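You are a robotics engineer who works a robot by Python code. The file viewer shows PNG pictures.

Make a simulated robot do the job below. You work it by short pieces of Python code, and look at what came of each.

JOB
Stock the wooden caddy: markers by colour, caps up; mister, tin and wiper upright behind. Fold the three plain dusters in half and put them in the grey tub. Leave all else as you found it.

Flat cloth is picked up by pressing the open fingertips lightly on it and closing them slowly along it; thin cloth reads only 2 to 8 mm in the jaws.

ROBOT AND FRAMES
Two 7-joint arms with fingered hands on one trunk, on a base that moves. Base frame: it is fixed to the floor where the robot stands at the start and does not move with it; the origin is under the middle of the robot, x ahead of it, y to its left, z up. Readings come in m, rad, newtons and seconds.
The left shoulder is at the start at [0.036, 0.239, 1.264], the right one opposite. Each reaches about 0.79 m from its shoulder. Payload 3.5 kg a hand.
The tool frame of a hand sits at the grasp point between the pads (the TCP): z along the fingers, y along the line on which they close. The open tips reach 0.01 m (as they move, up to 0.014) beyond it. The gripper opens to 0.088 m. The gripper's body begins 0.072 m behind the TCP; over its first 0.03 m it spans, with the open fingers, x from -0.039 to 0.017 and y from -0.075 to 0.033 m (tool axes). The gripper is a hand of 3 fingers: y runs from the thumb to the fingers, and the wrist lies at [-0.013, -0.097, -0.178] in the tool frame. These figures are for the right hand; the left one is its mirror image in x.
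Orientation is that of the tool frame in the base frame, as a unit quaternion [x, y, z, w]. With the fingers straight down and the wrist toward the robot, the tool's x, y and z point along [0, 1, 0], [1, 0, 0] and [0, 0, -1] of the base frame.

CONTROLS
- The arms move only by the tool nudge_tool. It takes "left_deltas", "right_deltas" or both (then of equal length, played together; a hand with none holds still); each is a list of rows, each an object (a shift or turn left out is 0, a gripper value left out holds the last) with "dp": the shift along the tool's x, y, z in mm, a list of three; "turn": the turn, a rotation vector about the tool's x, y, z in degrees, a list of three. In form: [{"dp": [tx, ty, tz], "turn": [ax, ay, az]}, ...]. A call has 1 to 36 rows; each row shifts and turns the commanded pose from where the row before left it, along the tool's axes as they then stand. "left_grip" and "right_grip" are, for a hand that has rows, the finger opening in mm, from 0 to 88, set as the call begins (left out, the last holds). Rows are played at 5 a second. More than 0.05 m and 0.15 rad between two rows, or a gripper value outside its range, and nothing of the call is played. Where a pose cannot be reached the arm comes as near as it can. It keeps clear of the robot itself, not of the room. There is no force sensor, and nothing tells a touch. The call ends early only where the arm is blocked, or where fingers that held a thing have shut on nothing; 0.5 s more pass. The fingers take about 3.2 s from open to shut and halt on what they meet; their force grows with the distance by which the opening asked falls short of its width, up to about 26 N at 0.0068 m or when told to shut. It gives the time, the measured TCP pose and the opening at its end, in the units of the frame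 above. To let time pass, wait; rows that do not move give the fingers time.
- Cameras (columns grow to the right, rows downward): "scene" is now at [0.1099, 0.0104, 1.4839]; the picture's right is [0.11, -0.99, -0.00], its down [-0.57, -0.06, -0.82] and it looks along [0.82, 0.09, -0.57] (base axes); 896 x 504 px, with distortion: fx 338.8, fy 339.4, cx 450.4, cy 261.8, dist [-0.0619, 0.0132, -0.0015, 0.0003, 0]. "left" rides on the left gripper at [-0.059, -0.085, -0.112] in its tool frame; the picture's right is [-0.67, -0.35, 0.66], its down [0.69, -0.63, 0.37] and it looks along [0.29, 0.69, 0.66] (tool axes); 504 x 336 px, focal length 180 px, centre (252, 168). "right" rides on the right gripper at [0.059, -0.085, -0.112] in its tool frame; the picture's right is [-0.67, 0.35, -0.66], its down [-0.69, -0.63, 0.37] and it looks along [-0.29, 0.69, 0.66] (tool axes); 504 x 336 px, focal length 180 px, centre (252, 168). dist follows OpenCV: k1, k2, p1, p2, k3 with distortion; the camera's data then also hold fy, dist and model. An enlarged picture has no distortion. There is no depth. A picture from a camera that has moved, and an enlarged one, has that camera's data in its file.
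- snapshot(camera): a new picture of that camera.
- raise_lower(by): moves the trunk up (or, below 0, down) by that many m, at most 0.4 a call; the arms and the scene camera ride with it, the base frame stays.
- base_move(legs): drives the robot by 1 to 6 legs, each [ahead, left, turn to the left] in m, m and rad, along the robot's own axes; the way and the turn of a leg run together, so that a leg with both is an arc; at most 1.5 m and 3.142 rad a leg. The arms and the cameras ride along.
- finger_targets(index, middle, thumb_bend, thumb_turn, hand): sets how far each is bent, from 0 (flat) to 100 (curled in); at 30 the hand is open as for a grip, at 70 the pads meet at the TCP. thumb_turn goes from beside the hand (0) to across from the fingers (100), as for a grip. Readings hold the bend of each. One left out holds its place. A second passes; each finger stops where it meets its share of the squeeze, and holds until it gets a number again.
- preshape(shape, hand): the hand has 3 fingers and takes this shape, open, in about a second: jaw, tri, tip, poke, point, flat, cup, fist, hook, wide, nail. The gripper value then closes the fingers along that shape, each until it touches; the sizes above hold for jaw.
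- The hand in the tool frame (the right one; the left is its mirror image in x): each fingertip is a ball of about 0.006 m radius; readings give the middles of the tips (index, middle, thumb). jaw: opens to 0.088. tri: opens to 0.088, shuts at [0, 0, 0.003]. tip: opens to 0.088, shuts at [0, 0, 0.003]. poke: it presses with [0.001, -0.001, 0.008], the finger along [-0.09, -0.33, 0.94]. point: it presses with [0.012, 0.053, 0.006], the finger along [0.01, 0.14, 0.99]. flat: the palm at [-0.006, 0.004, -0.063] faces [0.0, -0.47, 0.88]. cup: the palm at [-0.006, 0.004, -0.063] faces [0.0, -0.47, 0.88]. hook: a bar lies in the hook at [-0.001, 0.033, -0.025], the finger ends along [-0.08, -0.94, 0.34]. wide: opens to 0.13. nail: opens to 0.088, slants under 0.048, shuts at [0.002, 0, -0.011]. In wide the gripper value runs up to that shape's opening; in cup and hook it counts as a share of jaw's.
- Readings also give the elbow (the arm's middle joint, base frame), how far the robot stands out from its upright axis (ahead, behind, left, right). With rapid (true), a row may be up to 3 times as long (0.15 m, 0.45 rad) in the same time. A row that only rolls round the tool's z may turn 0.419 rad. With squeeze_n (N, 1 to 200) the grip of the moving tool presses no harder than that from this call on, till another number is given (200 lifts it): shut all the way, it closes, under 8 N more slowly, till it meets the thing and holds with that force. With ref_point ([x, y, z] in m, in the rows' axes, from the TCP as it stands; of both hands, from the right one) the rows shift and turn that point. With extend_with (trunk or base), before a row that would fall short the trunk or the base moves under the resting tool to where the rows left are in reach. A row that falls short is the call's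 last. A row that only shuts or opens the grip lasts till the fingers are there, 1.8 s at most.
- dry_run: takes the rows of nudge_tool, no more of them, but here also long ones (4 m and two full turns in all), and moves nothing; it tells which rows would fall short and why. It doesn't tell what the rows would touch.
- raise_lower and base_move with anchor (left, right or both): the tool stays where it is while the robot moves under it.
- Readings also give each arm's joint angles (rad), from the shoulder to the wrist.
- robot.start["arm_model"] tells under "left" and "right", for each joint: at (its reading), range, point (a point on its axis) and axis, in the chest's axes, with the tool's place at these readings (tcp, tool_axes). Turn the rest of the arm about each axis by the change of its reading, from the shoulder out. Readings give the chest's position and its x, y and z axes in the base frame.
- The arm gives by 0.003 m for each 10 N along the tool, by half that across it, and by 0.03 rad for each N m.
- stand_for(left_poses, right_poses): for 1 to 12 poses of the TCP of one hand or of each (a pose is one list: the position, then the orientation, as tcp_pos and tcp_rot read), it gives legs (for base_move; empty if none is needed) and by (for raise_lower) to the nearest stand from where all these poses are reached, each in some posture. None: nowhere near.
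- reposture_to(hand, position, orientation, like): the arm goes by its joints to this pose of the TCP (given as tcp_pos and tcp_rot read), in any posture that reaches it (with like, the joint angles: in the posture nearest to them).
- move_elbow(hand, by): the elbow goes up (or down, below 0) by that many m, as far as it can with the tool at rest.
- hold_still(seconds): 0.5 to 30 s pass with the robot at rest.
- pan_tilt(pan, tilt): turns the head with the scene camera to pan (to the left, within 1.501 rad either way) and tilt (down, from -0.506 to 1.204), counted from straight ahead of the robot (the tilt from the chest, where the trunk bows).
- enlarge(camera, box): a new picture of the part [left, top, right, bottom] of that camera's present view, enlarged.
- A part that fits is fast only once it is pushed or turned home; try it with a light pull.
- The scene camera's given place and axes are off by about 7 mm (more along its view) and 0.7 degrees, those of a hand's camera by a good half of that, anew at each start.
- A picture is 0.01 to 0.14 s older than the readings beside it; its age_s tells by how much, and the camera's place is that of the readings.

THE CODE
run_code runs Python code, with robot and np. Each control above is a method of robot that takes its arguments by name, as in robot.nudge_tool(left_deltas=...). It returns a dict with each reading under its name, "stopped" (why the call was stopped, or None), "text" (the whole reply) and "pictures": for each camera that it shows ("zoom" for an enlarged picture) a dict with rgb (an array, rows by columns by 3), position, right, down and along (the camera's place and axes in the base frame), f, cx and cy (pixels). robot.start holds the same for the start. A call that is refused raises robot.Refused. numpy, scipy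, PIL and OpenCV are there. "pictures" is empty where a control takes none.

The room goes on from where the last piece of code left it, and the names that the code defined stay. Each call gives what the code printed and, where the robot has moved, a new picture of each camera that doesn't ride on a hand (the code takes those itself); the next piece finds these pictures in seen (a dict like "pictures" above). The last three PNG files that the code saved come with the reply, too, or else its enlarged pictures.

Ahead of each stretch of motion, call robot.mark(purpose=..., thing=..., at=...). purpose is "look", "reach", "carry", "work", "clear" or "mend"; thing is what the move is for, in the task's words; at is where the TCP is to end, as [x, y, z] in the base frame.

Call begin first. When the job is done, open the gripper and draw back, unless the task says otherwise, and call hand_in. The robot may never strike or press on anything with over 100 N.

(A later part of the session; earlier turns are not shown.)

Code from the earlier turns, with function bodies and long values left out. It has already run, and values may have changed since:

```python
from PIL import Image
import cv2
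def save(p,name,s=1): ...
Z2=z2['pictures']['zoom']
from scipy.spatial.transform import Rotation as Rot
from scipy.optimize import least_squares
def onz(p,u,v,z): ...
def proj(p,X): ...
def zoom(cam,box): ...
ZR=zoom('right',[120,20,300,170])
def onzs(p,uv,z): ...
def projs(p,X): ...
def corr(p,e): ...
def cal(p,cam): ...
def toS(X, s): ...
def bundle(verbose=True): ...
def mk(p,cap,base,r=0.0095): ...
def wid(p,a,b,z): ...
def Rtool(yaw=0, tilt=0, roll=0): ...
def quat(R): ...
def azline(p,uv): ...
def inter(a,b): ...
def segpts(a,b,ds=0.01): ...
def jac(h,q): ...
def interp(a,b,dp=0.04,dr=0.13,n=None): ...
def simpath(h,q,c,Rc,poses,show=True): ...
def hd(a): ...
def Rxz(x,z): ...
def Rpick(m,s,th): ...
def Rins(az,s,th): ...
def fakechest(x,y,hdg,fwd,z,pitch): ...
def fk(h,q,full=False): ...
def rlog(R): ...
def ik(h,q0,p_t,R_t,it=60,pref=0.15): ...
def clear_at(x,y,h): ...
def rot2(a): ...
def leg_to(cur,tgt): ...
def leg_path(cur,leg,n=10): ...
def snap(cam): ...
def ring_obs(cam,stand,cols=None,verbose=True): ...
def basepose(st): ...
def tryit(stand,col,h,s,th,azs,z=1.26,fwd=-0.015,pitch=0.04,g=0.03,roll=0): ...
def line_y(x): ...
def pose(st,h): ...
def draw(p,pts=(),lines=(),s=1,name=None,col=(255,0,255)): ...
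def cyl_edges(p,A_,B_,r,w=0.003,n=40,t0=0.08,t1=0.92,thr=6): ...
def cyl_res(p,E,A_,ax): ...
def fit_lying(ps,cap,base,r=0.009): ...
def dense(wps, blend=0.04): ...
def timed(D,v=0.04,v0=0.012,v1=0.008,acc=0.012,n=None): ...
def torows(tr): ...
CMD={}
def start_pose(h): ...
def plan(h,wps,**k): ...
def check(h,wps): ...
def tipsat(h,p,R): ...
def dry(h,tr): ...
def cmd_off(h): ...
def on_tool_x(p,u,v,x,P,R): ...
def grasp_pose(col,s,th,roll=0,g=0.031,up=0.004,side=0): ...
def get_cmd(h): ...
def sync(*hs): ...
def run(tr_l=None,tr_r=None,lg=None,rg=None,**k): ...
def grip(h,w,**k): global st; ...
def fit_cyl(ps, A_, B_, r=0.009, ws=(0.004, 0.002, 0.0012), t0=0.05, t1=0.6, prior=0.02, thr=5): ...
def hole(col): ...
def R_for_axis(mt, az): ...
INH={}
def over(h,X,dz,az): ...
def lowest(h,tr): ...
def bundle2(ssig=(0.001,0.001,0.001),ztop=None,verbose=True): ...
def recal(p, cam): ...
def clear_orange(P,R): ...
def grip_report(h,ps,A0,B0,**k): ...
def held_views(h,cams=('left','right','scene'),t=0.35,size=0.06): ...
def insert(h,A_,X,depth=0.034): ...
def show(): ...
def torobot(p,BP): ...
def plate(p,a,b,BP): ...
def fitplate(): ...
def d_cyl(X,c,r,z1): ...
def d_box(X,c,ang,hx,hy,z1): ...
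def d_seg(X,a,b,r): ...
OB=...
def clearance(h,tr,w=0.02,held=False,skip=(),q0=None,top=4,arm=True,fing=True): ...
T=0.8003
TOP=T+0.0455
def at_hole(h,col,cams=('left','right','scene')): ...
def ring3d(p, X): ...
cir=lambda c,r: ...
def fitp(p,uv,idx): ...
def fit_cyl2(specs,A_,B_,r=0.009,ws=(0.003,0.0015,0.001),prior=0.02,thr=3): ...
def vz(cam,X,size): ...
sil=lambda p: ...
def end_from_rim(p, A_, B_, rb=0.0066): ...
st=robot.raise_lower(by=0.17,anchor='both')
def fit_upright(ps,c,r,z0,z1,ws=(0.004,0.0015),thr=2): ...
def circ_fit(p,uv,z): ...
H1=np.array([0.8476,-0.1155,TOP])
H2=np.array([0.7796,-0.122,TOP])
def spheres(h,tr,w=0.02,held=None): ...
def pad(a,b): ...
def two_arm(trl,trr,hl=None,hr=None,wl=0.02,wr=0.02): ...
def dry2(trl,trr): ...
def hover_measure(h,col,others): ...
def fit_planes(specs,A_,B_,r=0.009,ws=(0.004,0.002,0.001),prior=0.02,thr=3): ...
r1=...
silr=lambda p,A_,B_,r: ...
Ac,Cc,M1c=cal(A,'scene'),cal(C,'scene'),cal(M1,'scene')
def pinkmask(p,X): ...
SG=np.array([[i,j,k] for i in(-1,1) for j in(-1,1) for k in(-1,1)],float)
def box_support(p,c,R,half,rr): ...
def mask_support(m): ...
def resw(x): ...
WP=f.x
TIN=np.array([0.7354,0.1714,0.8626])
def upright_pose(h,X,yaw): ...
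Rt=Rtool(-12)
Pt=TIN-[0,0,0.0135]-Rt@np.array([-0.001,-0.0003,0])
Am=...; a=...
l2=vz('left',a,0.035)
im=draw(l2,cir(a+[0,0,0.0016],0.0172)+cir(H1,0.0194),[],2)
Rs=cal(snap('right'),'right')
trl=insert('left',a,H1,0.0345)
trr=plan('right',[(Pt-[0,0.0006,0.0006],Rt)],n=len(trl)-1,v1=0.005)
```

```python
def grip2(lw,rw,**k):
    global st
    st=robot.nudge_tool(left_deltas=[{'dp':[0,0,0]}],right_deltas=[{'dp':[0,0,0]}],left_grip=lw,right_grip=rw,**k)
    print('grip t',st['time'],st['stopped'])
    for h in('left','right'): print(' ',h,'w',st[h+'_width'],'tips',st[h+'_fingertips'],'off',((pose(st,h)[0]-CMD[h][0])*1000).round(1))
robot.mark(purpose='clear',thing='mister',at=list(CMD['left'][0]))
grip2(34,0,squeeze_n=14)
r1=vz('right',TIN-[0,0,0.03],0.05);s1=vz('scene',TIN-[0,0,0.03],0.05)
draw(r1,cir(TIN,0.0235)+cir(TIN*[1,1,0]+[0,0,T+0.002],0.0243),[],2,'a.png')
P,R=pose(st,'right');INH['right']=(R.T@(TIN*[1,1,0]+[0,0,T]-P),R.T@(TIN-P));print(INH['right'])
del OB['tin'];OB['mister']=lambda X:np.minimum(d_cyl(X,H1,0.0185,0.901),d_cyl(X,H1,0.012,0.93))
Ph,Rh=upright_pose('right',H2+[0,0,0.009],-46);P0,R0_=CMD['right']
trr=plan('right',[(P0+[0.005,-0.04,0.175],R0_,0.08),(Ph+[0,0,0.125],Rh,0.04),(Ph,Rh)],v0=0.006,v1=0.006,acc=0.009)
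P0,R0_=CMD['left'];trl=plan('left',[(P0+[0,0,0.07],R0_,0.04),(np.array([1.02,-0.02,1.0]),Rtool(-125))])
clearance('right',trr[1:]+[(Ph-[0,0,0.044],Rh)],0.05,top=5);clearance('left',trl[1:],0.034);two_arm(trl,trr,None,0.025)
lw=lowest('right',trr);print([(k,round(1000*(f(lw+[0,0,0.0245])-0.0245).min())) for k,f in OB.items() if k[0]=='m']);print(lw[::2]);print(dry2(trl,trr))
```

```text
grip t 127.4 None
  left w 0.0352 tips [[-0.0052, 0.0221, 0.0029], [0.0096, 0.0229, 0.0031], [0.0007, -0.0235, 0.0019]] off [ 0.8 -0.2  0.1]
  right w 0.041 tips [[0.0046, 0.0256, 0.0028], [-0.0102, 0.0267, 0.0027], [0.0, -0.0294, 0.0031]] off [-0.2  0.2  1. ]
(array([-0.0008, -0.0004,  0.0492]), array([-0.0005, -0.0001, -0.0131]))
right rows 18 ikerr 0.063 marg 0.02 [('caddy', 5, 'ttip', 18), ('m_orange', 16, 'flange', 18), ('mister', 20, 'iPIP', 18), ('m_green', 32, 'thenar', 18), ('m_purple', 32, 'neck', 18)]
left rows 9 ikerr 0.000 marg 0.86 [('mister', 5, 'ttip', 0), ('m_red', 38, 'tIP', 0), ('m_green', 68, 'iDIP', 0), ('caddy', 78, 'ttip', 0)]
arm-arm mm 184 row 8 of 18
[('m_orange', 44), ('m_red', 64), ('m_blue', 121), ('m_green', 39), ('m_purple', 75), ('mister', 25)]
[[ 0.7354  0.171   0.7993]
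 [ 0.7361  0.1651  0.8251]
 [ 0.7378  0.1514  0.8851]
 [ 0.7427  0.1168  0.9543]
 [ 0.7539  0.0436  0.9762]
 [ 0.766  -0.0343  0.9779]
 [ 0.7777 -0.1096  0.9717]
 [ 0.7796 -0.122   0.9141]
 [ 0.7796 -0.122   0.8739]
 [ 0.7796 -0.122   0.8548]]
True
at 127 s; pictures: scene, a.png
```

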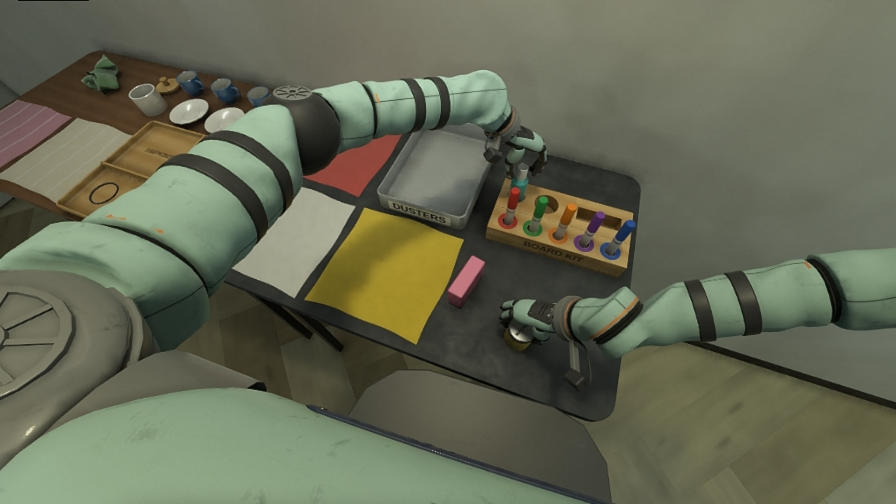

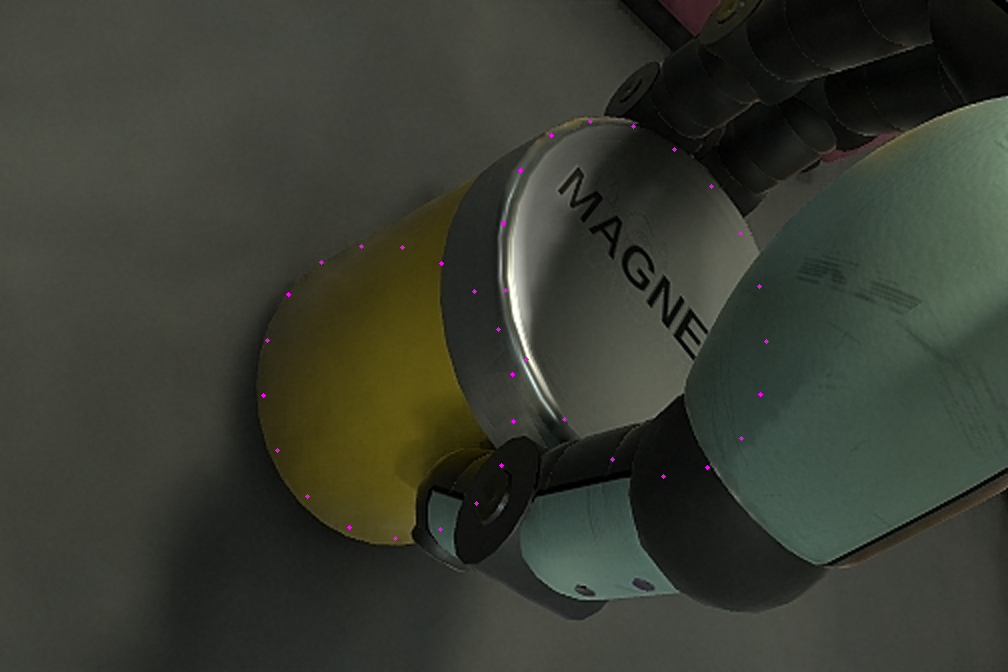

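```python
INH['right']=(INH['right'][0]+[0,-0.0012,0],INH['right'][1]+[0,-0.0008,0])
Ph,Rh=upright_pose('right',H2+[0,0,0.009],-50);P0,R0_=CMD['right']
trr=plan('right',[(P0+[0.005,-0.04,0.17],R0_,0.08),(Ph+[0,0,0.12],Rh,0.04),(Ph,Rh)],v0=0.006,v1=0.006,acc=0.009)
ok=dry2(trl,trr+[(Ph-[0,0,0.045],Rh)]);print(ok)
if ok:
    robot.mark(purpose='carry',thing='tin',at=list(Ph-[0,0,0.044]))
    run(tr_l=trl,tr_r=trr);print(st['right_fingertips'])
    P,R=pose(st,'right');a,b=P+R@INH['right'][0],P+R@INH['right'][1];print('tin was',a,b)
    r1=vz('right',a+[0,0,0.015],0.05);s1=vz('scene',a+[0,0,0.02],0.05);l1=vz('left',a+[0,0,0.02],0.06)
    for p,n_,s in[(r1,'a.png',2),(s1,'b.png',1),(l1,'c.png',2)]: draw(p,cir(H2,0.0268)+cir(a+[0,0,0.0016],0.0243),silr(p,a,b,0.0245),s,n_)
```

```text
True
t 132.2 rows 18 stopped None chest [0.7254, 0.4873, 1.2446]
  left [ 1.0197 -0.0197  1.0001] err mm [-0.3  0.3  0.1] deg [-0.    0.   -0.02] w 0.0352 elb [1.216, 0.298, 1.264] q [1.325, 1.189, -1.449, 1.677, 1.78, -0.724, 0.18]
  right [ 0.7803 -0.1221  0.9043] err mm [-0.4  0.4  0.3] deg [0.22 0.07 0.13] w 0.0403 elb [0.534, 0.094, 1.262] q [1.651, 0.443, -2.129, 1.159, 1.484, -0.309, 0.953]
  ! ["left joints allow a turn about the tool's z of: [1.92, -2.618]", "right joints allow a turn about the tool's z of: [0.0, 0.0]"]
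[[0.0046, 0.0256, 0.0028], [-0.01, 0.0254, 0.0034], [0.0, -0.0294, 0.0031]]
tin was [ 0.7791 -0.1214  0.8551] [ 0.7792 -0.1217  0.9174]
at 132 s; pictures: scene, a.png, b.png, c.png
```

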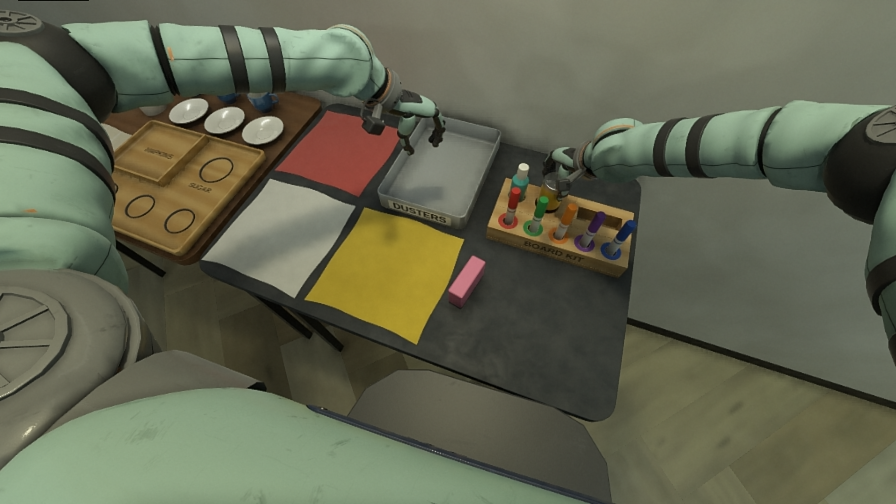

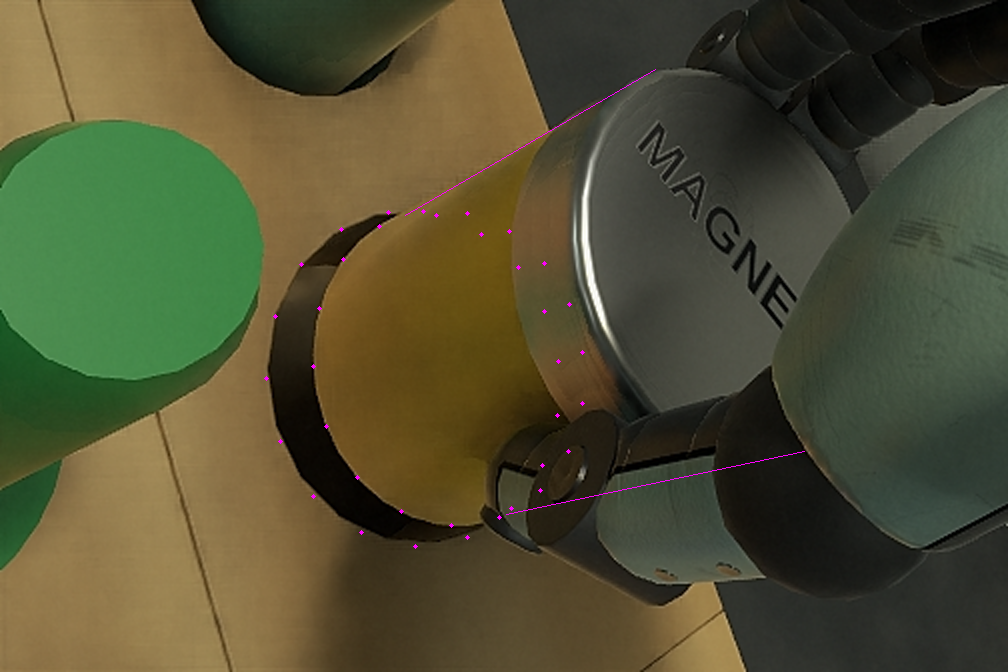

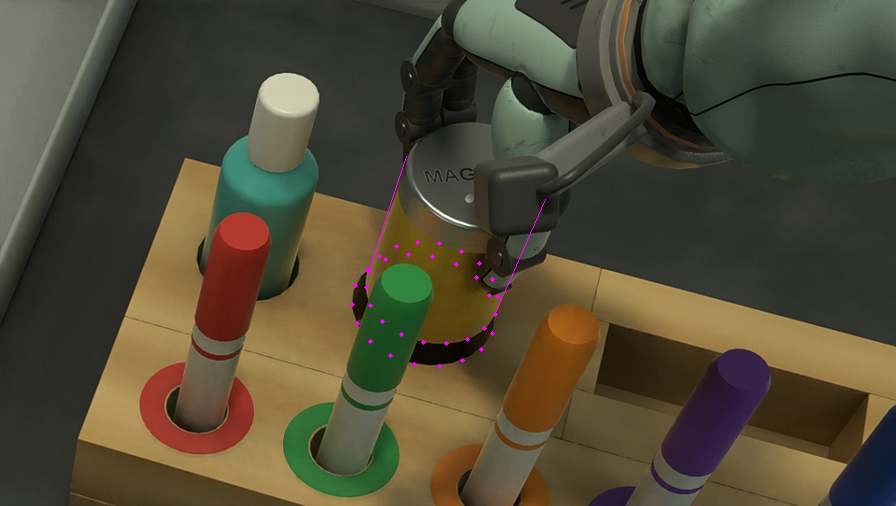

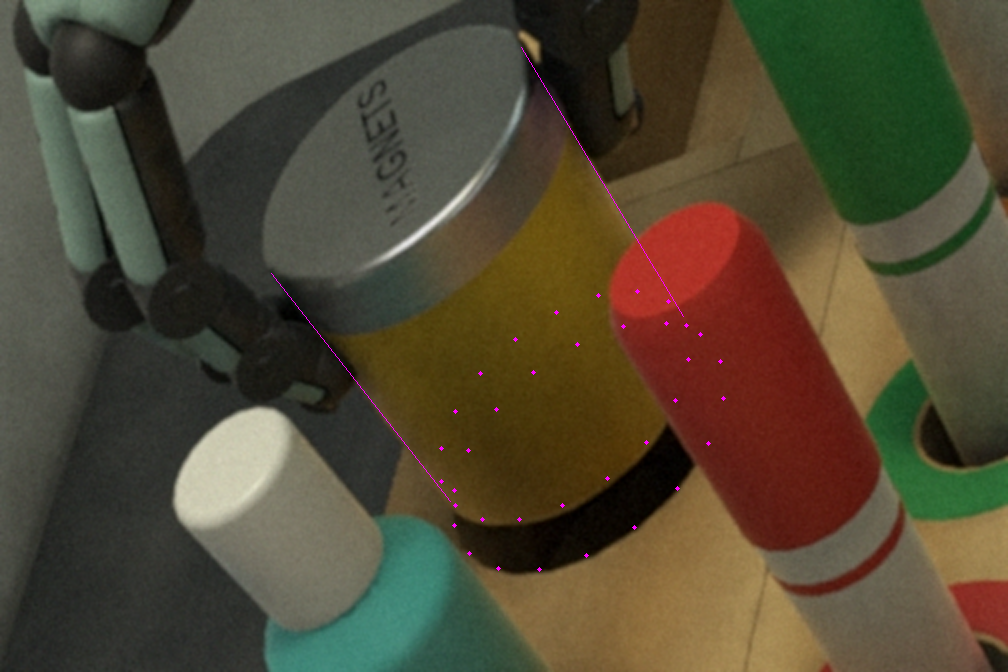

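```python
tr=insert('right',a,H2+[0.0002,0,0],0.0345)
run(tr_r=tr);print(st['right_fingertips'])
l1=vz('left',H2+[0,0,0.02],0.06);P,R=pose(st,'right');a,b=P+R@INH['right'][0],P+R@INH['right'][1]
draw(l1,cir(H2,0.0268)+cir(b,0.0235),[],2,'a.png')
if np.linalg.norm(P-tr[-1][0])<0.002:
    robot.mark(purpose='clear',thing='tin',at=list(P));grip('right',58)
```

```text
t 133.7 rows 5 stopped None chest [0.7255, 0.488, 1.246]
  right [ 0.7815 -0.1221  0.8611] err mm [0.1 0.9 0.9] deg [0.22 0.07 0.13] w 0.0403 elb [0.538, 0.098, 1.218] q [1.513, 0.386, -2.059, 1.023, 1.45, -0.311, 0.88]
  ! ["right joints allow a turn about the tool's z of: [0.0, 0.0]"]
[[0.0046, 0.0256, 0.0028], [-0.0099, 0.0259, 0.0029], [0.0, -0.0294, 0.0031]]
grip right t 134.8 stopped None w 0.0586 tips [[0.0042, 0.0354, 0.0027], [-0.0102, 0.0347, 0.0047], [-0.0003, -0.0359, 0.0029]] off [-0.5  0.1 -0.3]
at 135 s; pictures: scene, a.png
```

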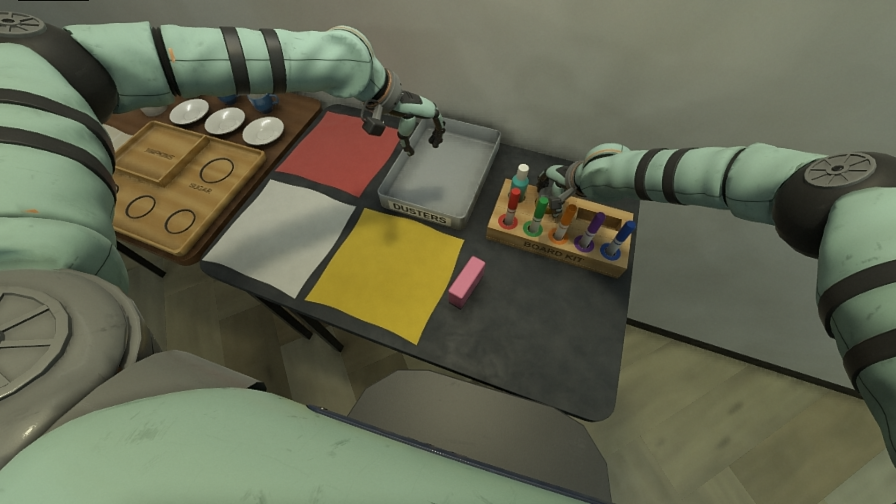

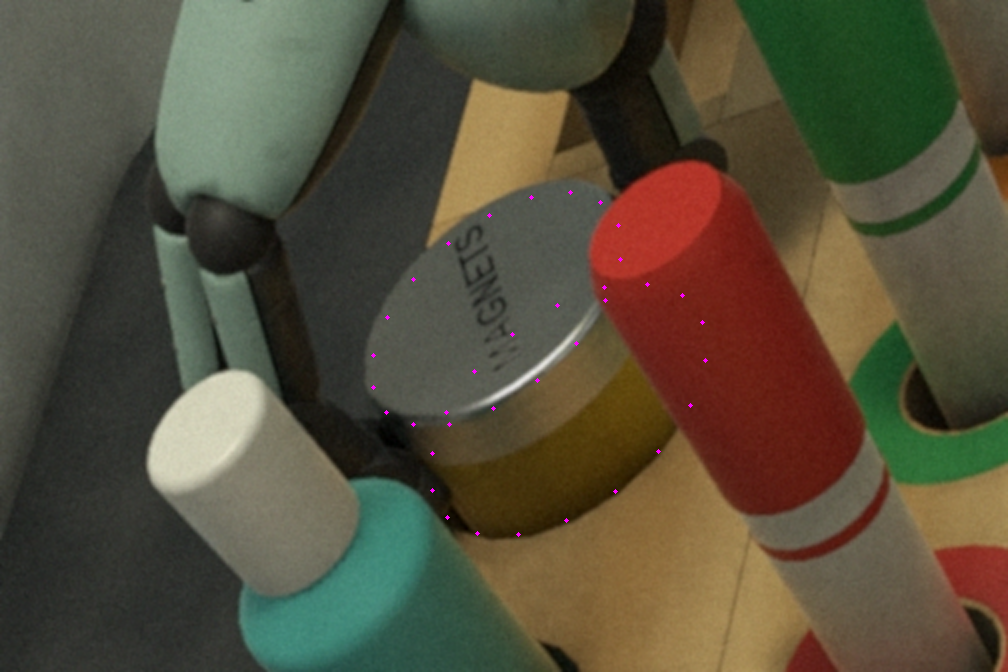

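```python
OB['tin']=lambda X:d_cyl(X,H2,0.0245,0.872)
Rw=Rtool(np.degrees(WP[3])-90);Pw=np.array([WP[0],WP[1],0.8495])-Rw@np.array([-0.001,-0.0003,0])
P0,R0_=CMD['right']
tr=plan('right',[(P0+[0,0,0.125],R0_,0.04),(Pw+[0,-0.01,0.13],Rw,0.05),(Pw,Rw)],v1=0.005)
clearance('right',tr[1:],0.055,top=6);two_arm([CMD['left']],tr,wr=0.055)
if dry('right',tr):
    robot.mark(purpose='reach',thing='wiper',at=list(Pw))
    run(tr_r=tr,rg=52)
    if np.linalg.norm(pose(st,'right')[0]-Pw)<0.0025: grip('right',0,squeeze_n=14)
    def boxlines(c,R,half):
        X=c+(SG*half)@R.T;return [(X[i],X[j]) for i in range(8) for j in range(i) if np.abs(SG[i]-SG[j]).sum()==2]
    Rwp=Rot.from_euler('z',WP[3]).as_matrix()
    r1=vz('right',WP[:3],0.06);s1=vz('scene',WP[:3],0.06)
    draw(r1,[],boxlines(WP[:3],Rwp,WP[4:7]),2,'a.png');draw(s1,[],boxlines(WP[:3],Rwp,WP[4:7]),1,'b.png')
```

```text
right rows 15 ikerr 0.000 marg 0.51 [('tin', 2, 'ttip', 0), ('wiper', 12, 'mtip', 15), ('caddy', 18, 'ttip', 0), ('mister', 22, 'iPIP', 0), ('m_orange', 26, 'tIP', 0), ('m_green', 30, 'thenar', 0)]
arm-arm mm 117 row 8 of 16
t 139.0 rows 16 stopped None chest [0.7256, 0.4881, 1.2457]
  right [0.864  0.1198 0.8504] err mm [-0.4  0.8  0.9] deg [0.01 0.16 0.09] w 0.0512 elb [0.534, 0.101, 1.2] q [1.443, 0.386, -1.887, 1.63, 0.923, -0.45, 0.885]
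  ! ["right joints allow a turn about the tool's z of: [2.094, -1.396]"]
grip right t 140.8 stopped None w 0.0266 tips [[0.0041, 0.0178, 0.0031], [-0.0079, 0.0177, 0.0034], [-0.0002, -0.0208, 0.0018]] off [-0.4  0.9  0.7]
at 141 s; pictures: scene, a.png, b.png
```

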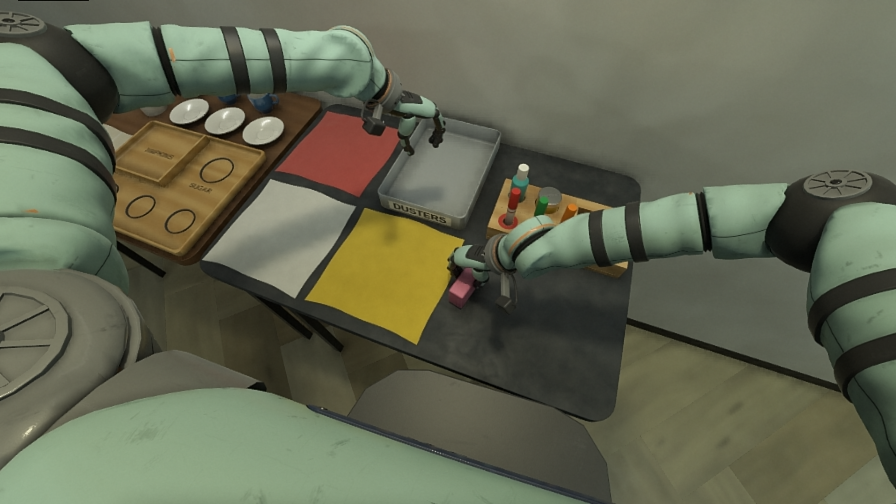

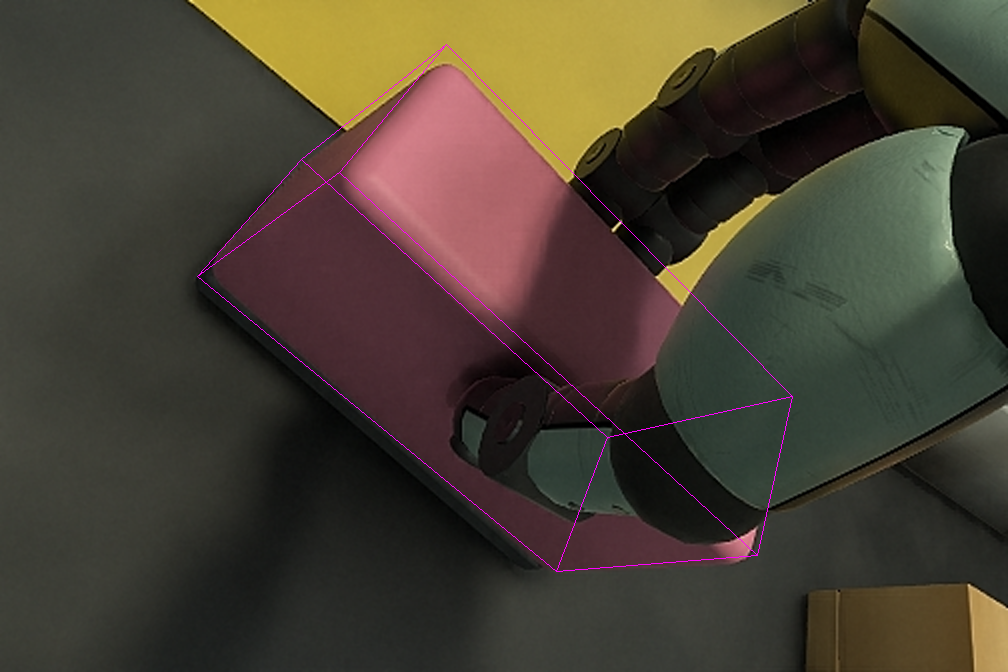

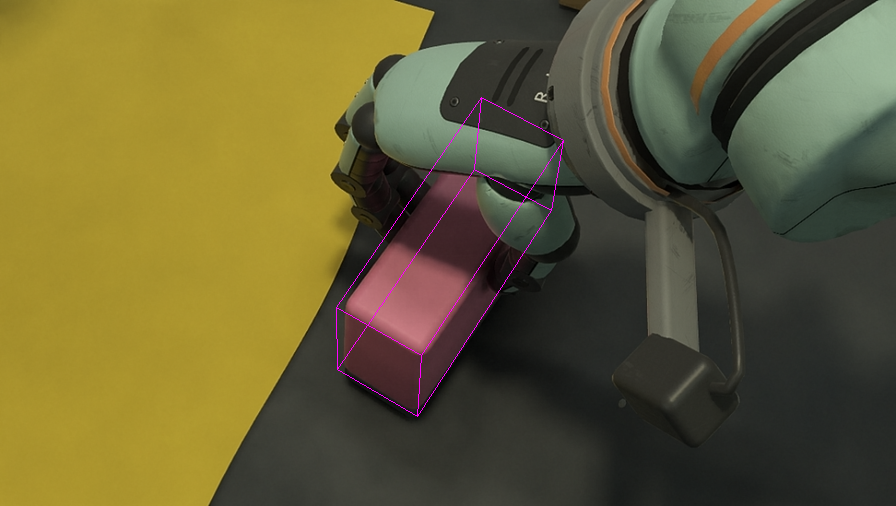

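```python
P,R=pose(st,'right');Wc=R.T@(WP[:3]-P)+[0,-0.0008,0];WR=R.T@Rwp   # wiper in the hand
del OB['wiper']
Rs_=Rot.from_euler('z',5.3,degrees=True).as_matrix();Rh=Rs_@WR.T
SL=np.array([0.6651,-0.1321,TOP]);hb=WP[2]-T
Ph=SL+[0,0,0.009+hb]-Rh@Wc;P0,R0_=CMD['right']
mid=Rot.from_rotvec(rlog(Rh@R0_.T)*0.15).as_matrix()@R0_
tr=plan('right',[(P0+[-0.02,-0.02,0.175],mid,0.08),(Ph+[0,0,0.125],Rh,0.04),(Ph,Rh)],v0=0.006,v1=0.006,acc=0.009)
clearance('right',tr[1:]+[(Ph-[0,0,0.043],Rh)],0.034,top=5)
G=np.array([[i*WP[4],j*WP[5],-hb] for i in(-1,-.5,0,.5,1) for j in(-1,0,1)])
print([(k,round(1000*min(f(p+(Wc+G@WR.T)@R.T).min() for p,R in tr))) for k,f in OB.items() if k[0]=='m' or k=='tin'])
if dry('right',tr+[(Ph-[0,0,0.045],Rh)]):
    robot.mark(purpose='carry',thing='wiper',at=list(Ph-[0,0,0.043]))
    run(tr_r=tr);print(st['right_fingertips'])
    P,R=pose(st,'right');wc=P+R@Wc;wr=R@WR
    slot=[SL+Rs_@[i*0.04775,j*0.0175,0] for i,j in[(-1,-1),(1,-1),(1,1),(-1,1)]];sl=[(slot[i],slot[(i+1)%4]) for i in range(4)]
    r1=vz('right',SL+[0,0,0.02],0.06);s1=vz('scene',SL+[0,0,0.025],0.055);l1=vz('left',SL+[0,0,0.02],0.06)
    for p,n_,s in[(r1,'a.png',2),(s1,'b.png',1),(l1,'c.png',2)]: draw(p,slot,boxlines(wc,wr,WP[4:7]),s,n_)
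```

```text
right rows 21 ikerr 0.000 marg 0.56 [('caddy', 7, 'itip', 21), ('m_blue', 13, 'flange', 21), ('m_purple', 16, 'flange', 21), ('m_orange', 29, 'cam', 21), ('table', 49, 'mtip', 0)]
[('m_orange', 38), ('m_red', 59), ('m_blue', 47), ('m_green', 39), ('m_purple', 39), ('mister', 101), ('tin', 45)]
t 145.5 rows 21 stopped None chest [0.7251, 0.4874, 1.2448]
  right [ 0.6668 -0.1323  0.904 ] err mm [-0.2  0.2 -0.7] deg [ 0.08 -0.36  0.23] w 0.0266 elb [0.451, 0.097, 1.254] q [1.531, 0.703, -1.929, 1.405, 1.11, -0.845, 1.82]
  ! ["right joints allow a turn about the tool's z of: [1.396, -0.524]"]
[[0.005, 0.0188, 0.0027], [-0.0079, 0.0177, 0.0034], [-0.0015, -0.0206, 0.0013]]
at 145 s; pictures: scene, a.png, b.png, c.png
```

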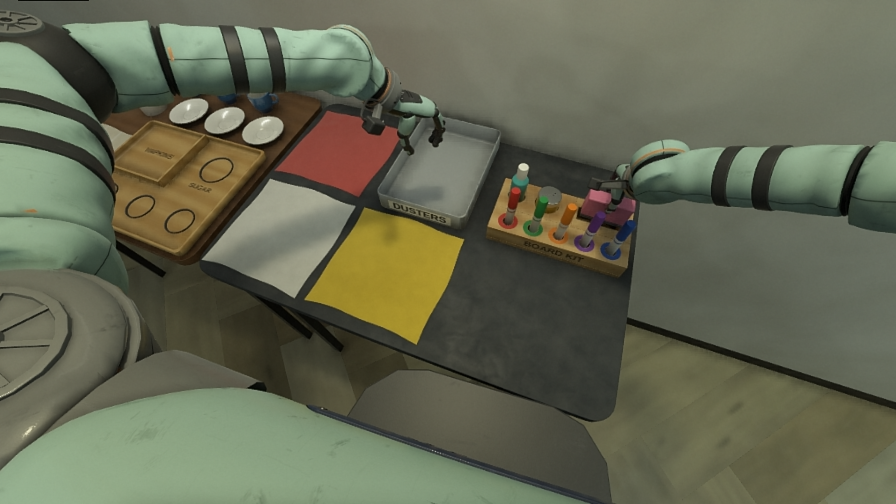

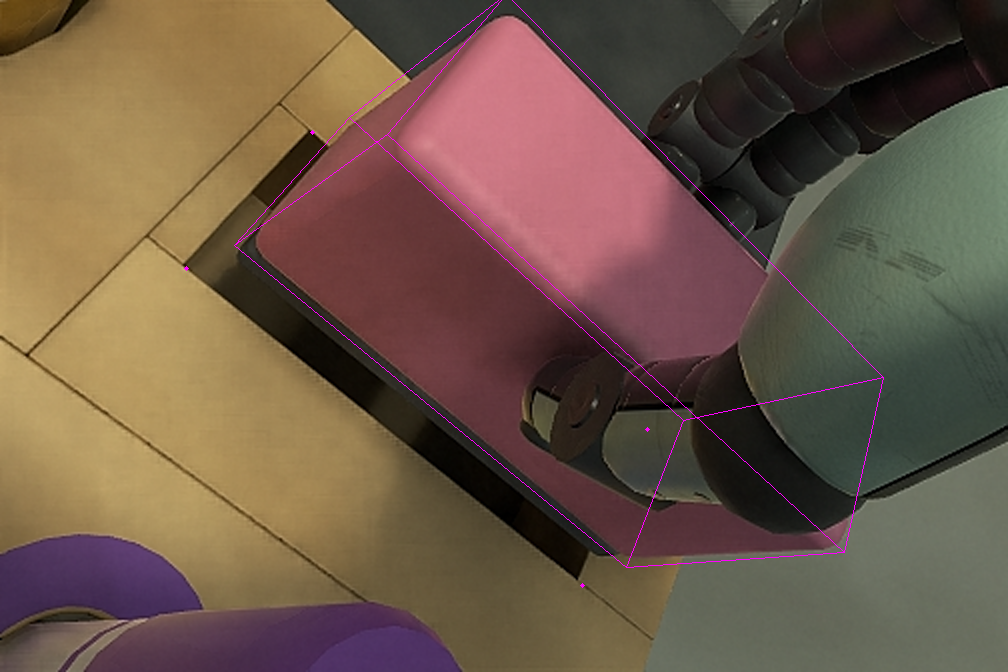

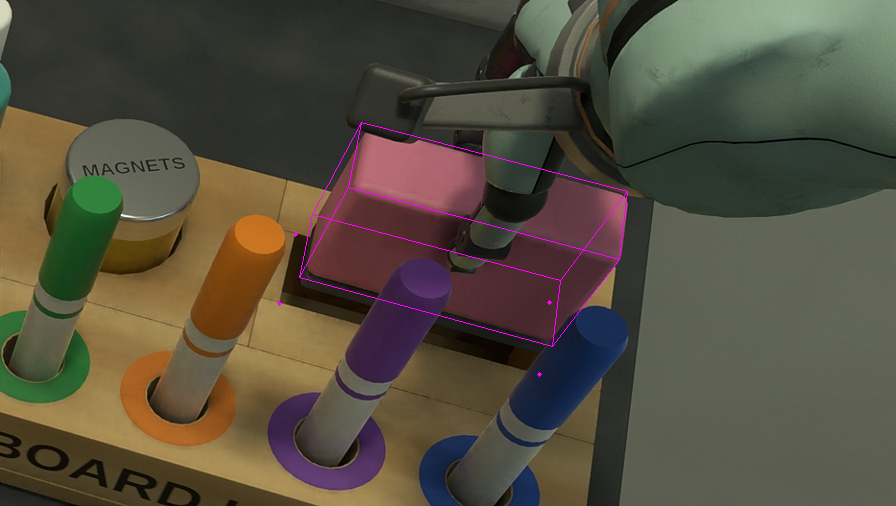

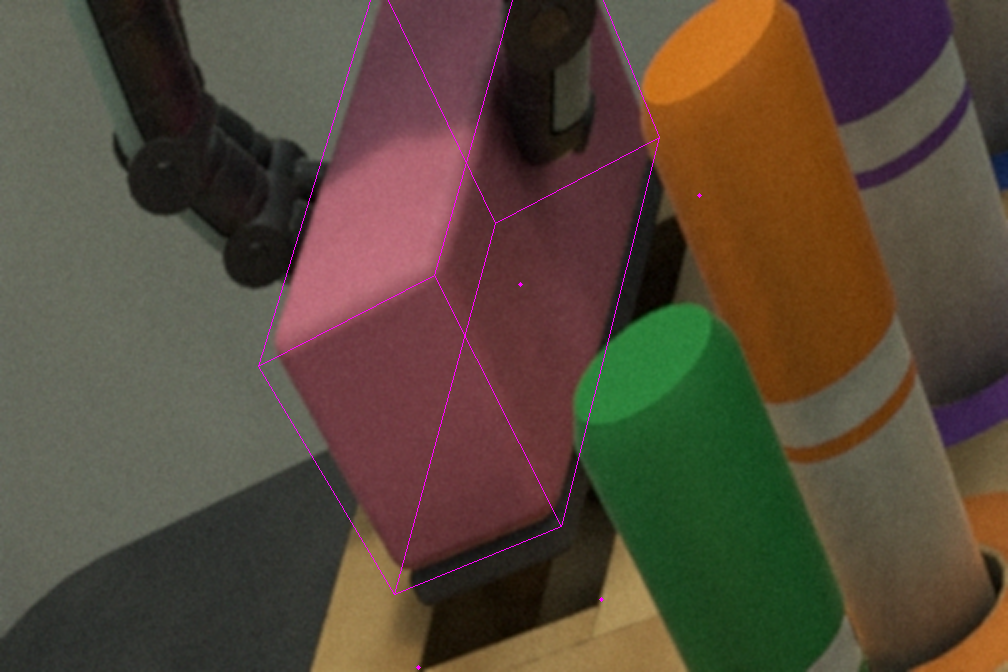

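```python
bot=wc-[0,0,hb]+[0,0.0005,0];print(bot)
tr=insert('right',bot,SL,0.034)
run(tr_r=tr);print(st['right_fingertips'])
P,R=pose(st,'right');wc=P+R@Wc;wr=R@WR
r1=vz('right',SL+[0,0,0.01],0.06);draw(r1,slot,boxlines(wc,wr,WP[4:7]),2,'a.png')
if np.linalg.norm(P-tr[-1][0])<0.002:
    robot.mark(purpose='clear',thing='wiper',at=list(P));grip('right',42)
save(vz('scene',np.array([0.74,-0.09,0.87]),0.11),'b.png')
```

```text
[ 0.665  -0.1314  0.8541]
t 146.9 rows 5 stopped None chest [0.7251, 0.4874, 1.2448]
  right [ 0.6669 -0.1329  0.8627] err mm [-0.1  0.4  0.3] deg [ 0.08 -0.36  0.23] w 0.0266 elb [0.46, 0.098, 1.221] q [1.438, 0.641, -1.918, 1.302, 1.03, -0.803, 1.829]
  ! ["right joints allow a turn about the tool's z of: [1.222, -0.698]"]
[[0.005, 0.0188, 0.0027], [-0.0079, 0.0177, 0.0034], [-0.0003, -0.0199, 0.002]]
grip right t 148.1 stopped None w 0.041 tips [[0.0057, 0.0261, 0.0018], [-0.0088, 0.0264, 0.004], [0.0007, -0.0273, 0.0025]] off [-0.4  0.7 -0.1]
at 148 s; pictures: scene, a.png, b.png
```

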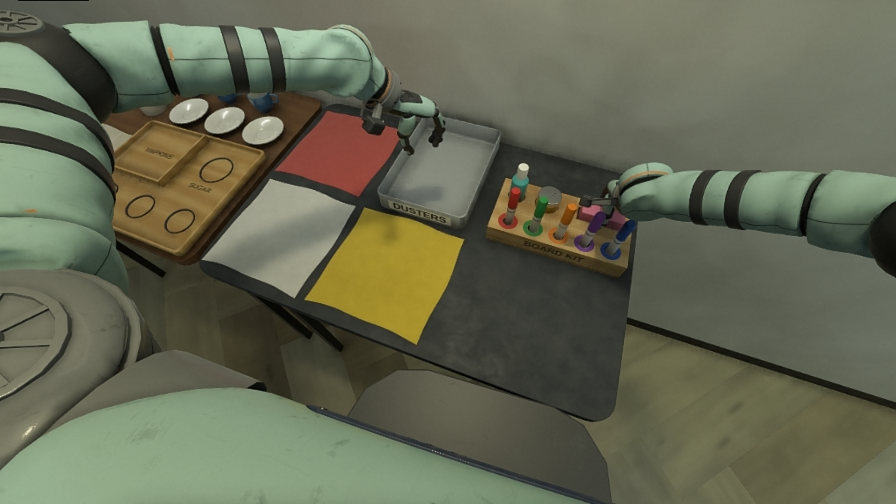

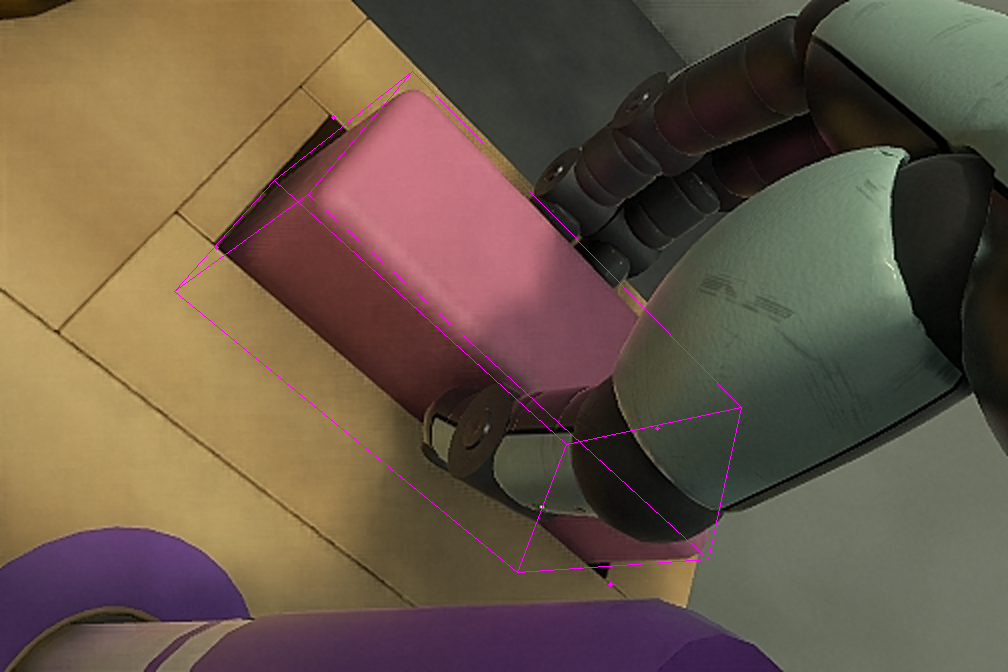

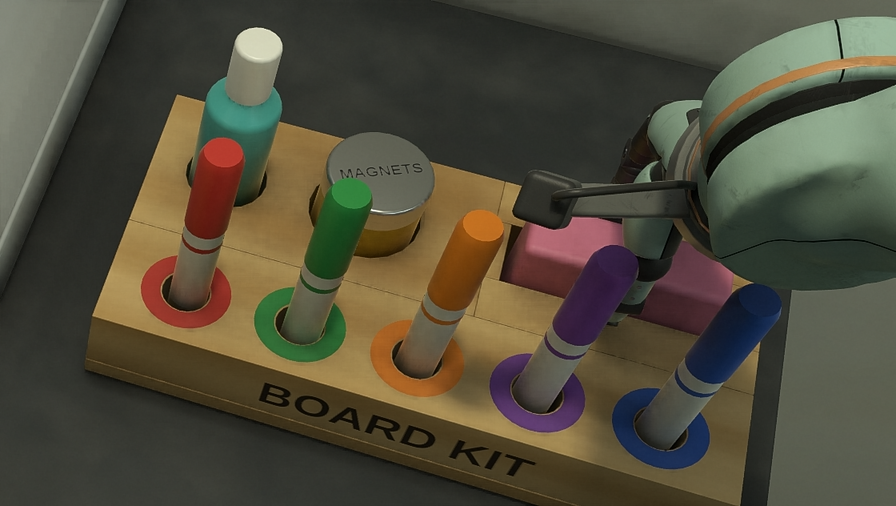

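```python
def topview(p,x0,x1,y0,y1,z,res=0.001):
    # picture of the plane z, as the robot sees it from the long side: +x to the left, -y up
    xs=np.arange(x1,x0,-res);ys=np.arange(y0,y1,res);G=np.stack(np.meshgrid(xs,ys),-1).reshape(-1,2)
    uv=projs(p,np.c_[G,np.full(len(G),z)]).reshape(len(ys),len(xs),2).astype(np.float32)
    return cv2.remap(np.asarray(p['rgb']).astype(np.uint8),uv[...,0],uv[...,1],cv2.INTER_LINEAR)
def grid(im,x0,x1,y0,y1,res=0.001,step=0.05):
    im=im.copy()
    for x in np.arange(np.ceil(x0/step)*step,x1,step):
        for y in np.arange(np.ceil(y0/step)*step,y1,step): cv2.circle(im,(int(round((x1-x)/res)),int(round((y-y0)/res))),1,(0,255,255),-1)
        cv2.putText(im,'%.2f'%x,(int((x1-x)/res)-14,10),0,0.35,(0,255,255),1)
    for y in np.arange(np.ceil(y0/step)*step,y1,step): cv2.putText(im,'%.2f'%y,(0,int((y-y0)/res)+4),0,0.35,(0,255,255),1)
    return im
Zd=cal(zoom('scene',[185,90,525,360]),'scene')
ext=(0.85,1.55,-0.35,0.38)
Image.fromarray(grid(topview(Zd,*ext,T+0.001),*ext)).save('a.png')
Zt=cal(zoom('scene',[365,105,525,235]),'scene');save(Zt,'b.png');save(Zd,'c.png')
```

```text
at 148 s; pictures: a.png, b.png, c.png
```

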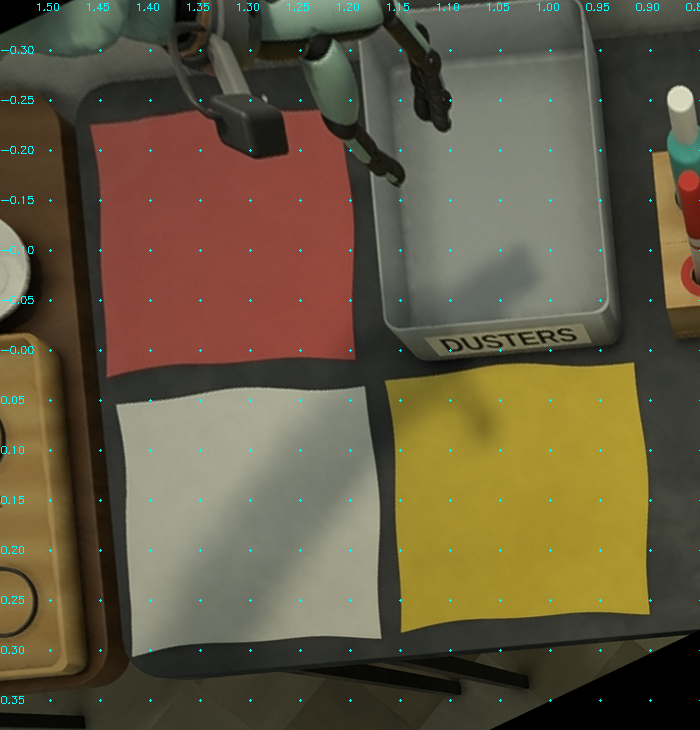

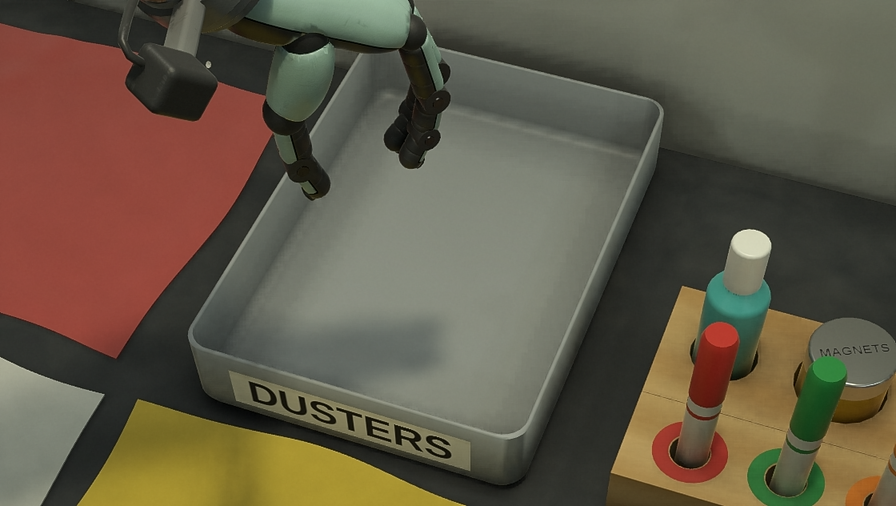

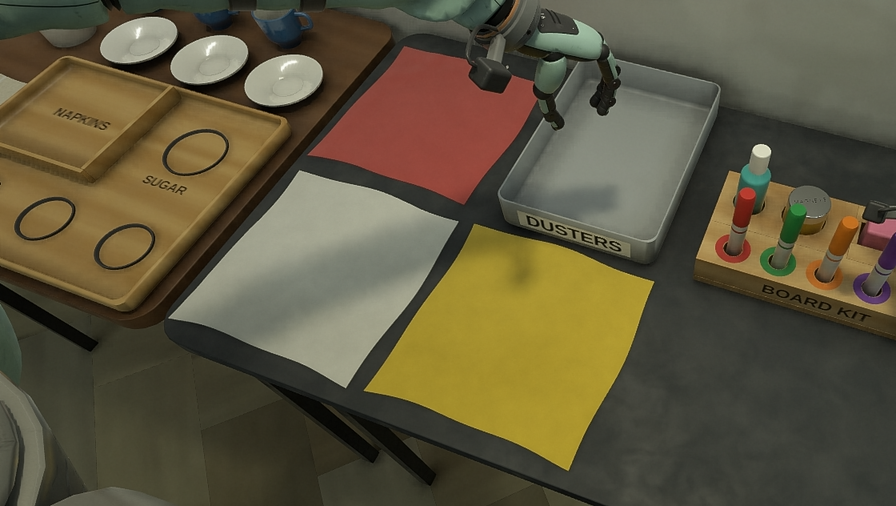

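```python
Z2c=cal(Z2,'scene');ZRc=cal(ZR,'right')
edges=[(Zt,'front',[(225,354),(500,436)]),(Zt,'right',[(540,405),(655,128)]),(Zt,'left',[(195,318),(270,190)]),(Zt,'back',[(480,54),(645,94)]),
(Z2c,'front',[(424,300),(415,200)]),(Z2c,'right',[(450,326),(780,326)]),(Z2c,'left',[(440,186),(715,186)]),(Z2c,'back',[(796,312),(742,196)])]
def rest(x):
    out=[]
    for p,side,uv in edges:
        q=(onzs(p,np.array(uv,float),x[5])[:,:2]-x[:2])@rot2(x[2])
        out+=list({'front':q[:,1]-x[4],'back':q[:,1]+x[4],'left':q[:,0]-x[3],'right':q[:,0]+x[3]}[side])
    return np.array(out)
f=least_squares(rest,[1.05,-0.14,0.094,0.105,0.15,0.85]);TUB=f.x;print(TUB,np.degrees(TUB[2]),(f.fun*1000).round(1))
print('floor edges',[(onz(Zt,*uv,T+0.003)[:2]-TUB[:2])@rot2(TUB[2]) for uv in[(420,100),(620,153),(330,170),(265,300)]])
print('foot',[(onz(Zt,*uv,T)[:2]-TUB[:2])@rot2(TUB[2]) for uv in[(230,409),(490,484)]])
Ed=onzs(Zd,np.array([(185,349),(400,430),(600,505)],float),T);print('edge',Ed,np.degrees(np.arctan2(*(Ed[0]-Ed[2])[[1,0]])))
print('legs',onz(Zd,432,484,0),onz(Zd,375,460,0),onz(Zd,95,350,0))
DU={'yellow':np.array([(0.916,0.013),(1.165,0.031),(1.149,0.282),(0.900,0.264)]),'white':np.array([(1.186,0.037),(1.434,0.055),(1.418,0.306),(1.169,0.288)]),'red':np.array([(1.211,-0.242),(1.460,-0.225),(1.444,0.027),(1.195,0.009)])}
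```

```text
[ 1.0438 -0.1436  0.0901  0.1048  0.1481  0.8489] 5.163823441866172 [-1.9 -1.1 -1.   1.7 -0.3  2.4 -1.1 -0.8  2.6  0.3 -0.6 -0.  -1.4 -0.7  2.8 -0.9]
floor edges [array([ 0.0711, -0.1443]), array([-0.0776, -0.1413]), array([ 0.1032, -0.0578]), array([0.0956, 0.0645])]
foot [array([0.0803, 0.1494]), array([-0.0867,  0.1471])]
edge [[1.3687 0.3285 0.8003]
 [1.0851 0.3023 0.8003]
 [0.855  0.2807 0.8003]] 5.317034091973089
legs [1.3472 0.2622 0.    ] [1.5034 0.2729 0.    ] [2.3531 0.3494 0.    ]
at 148 s; pictures: none, as the robot has not moved
```

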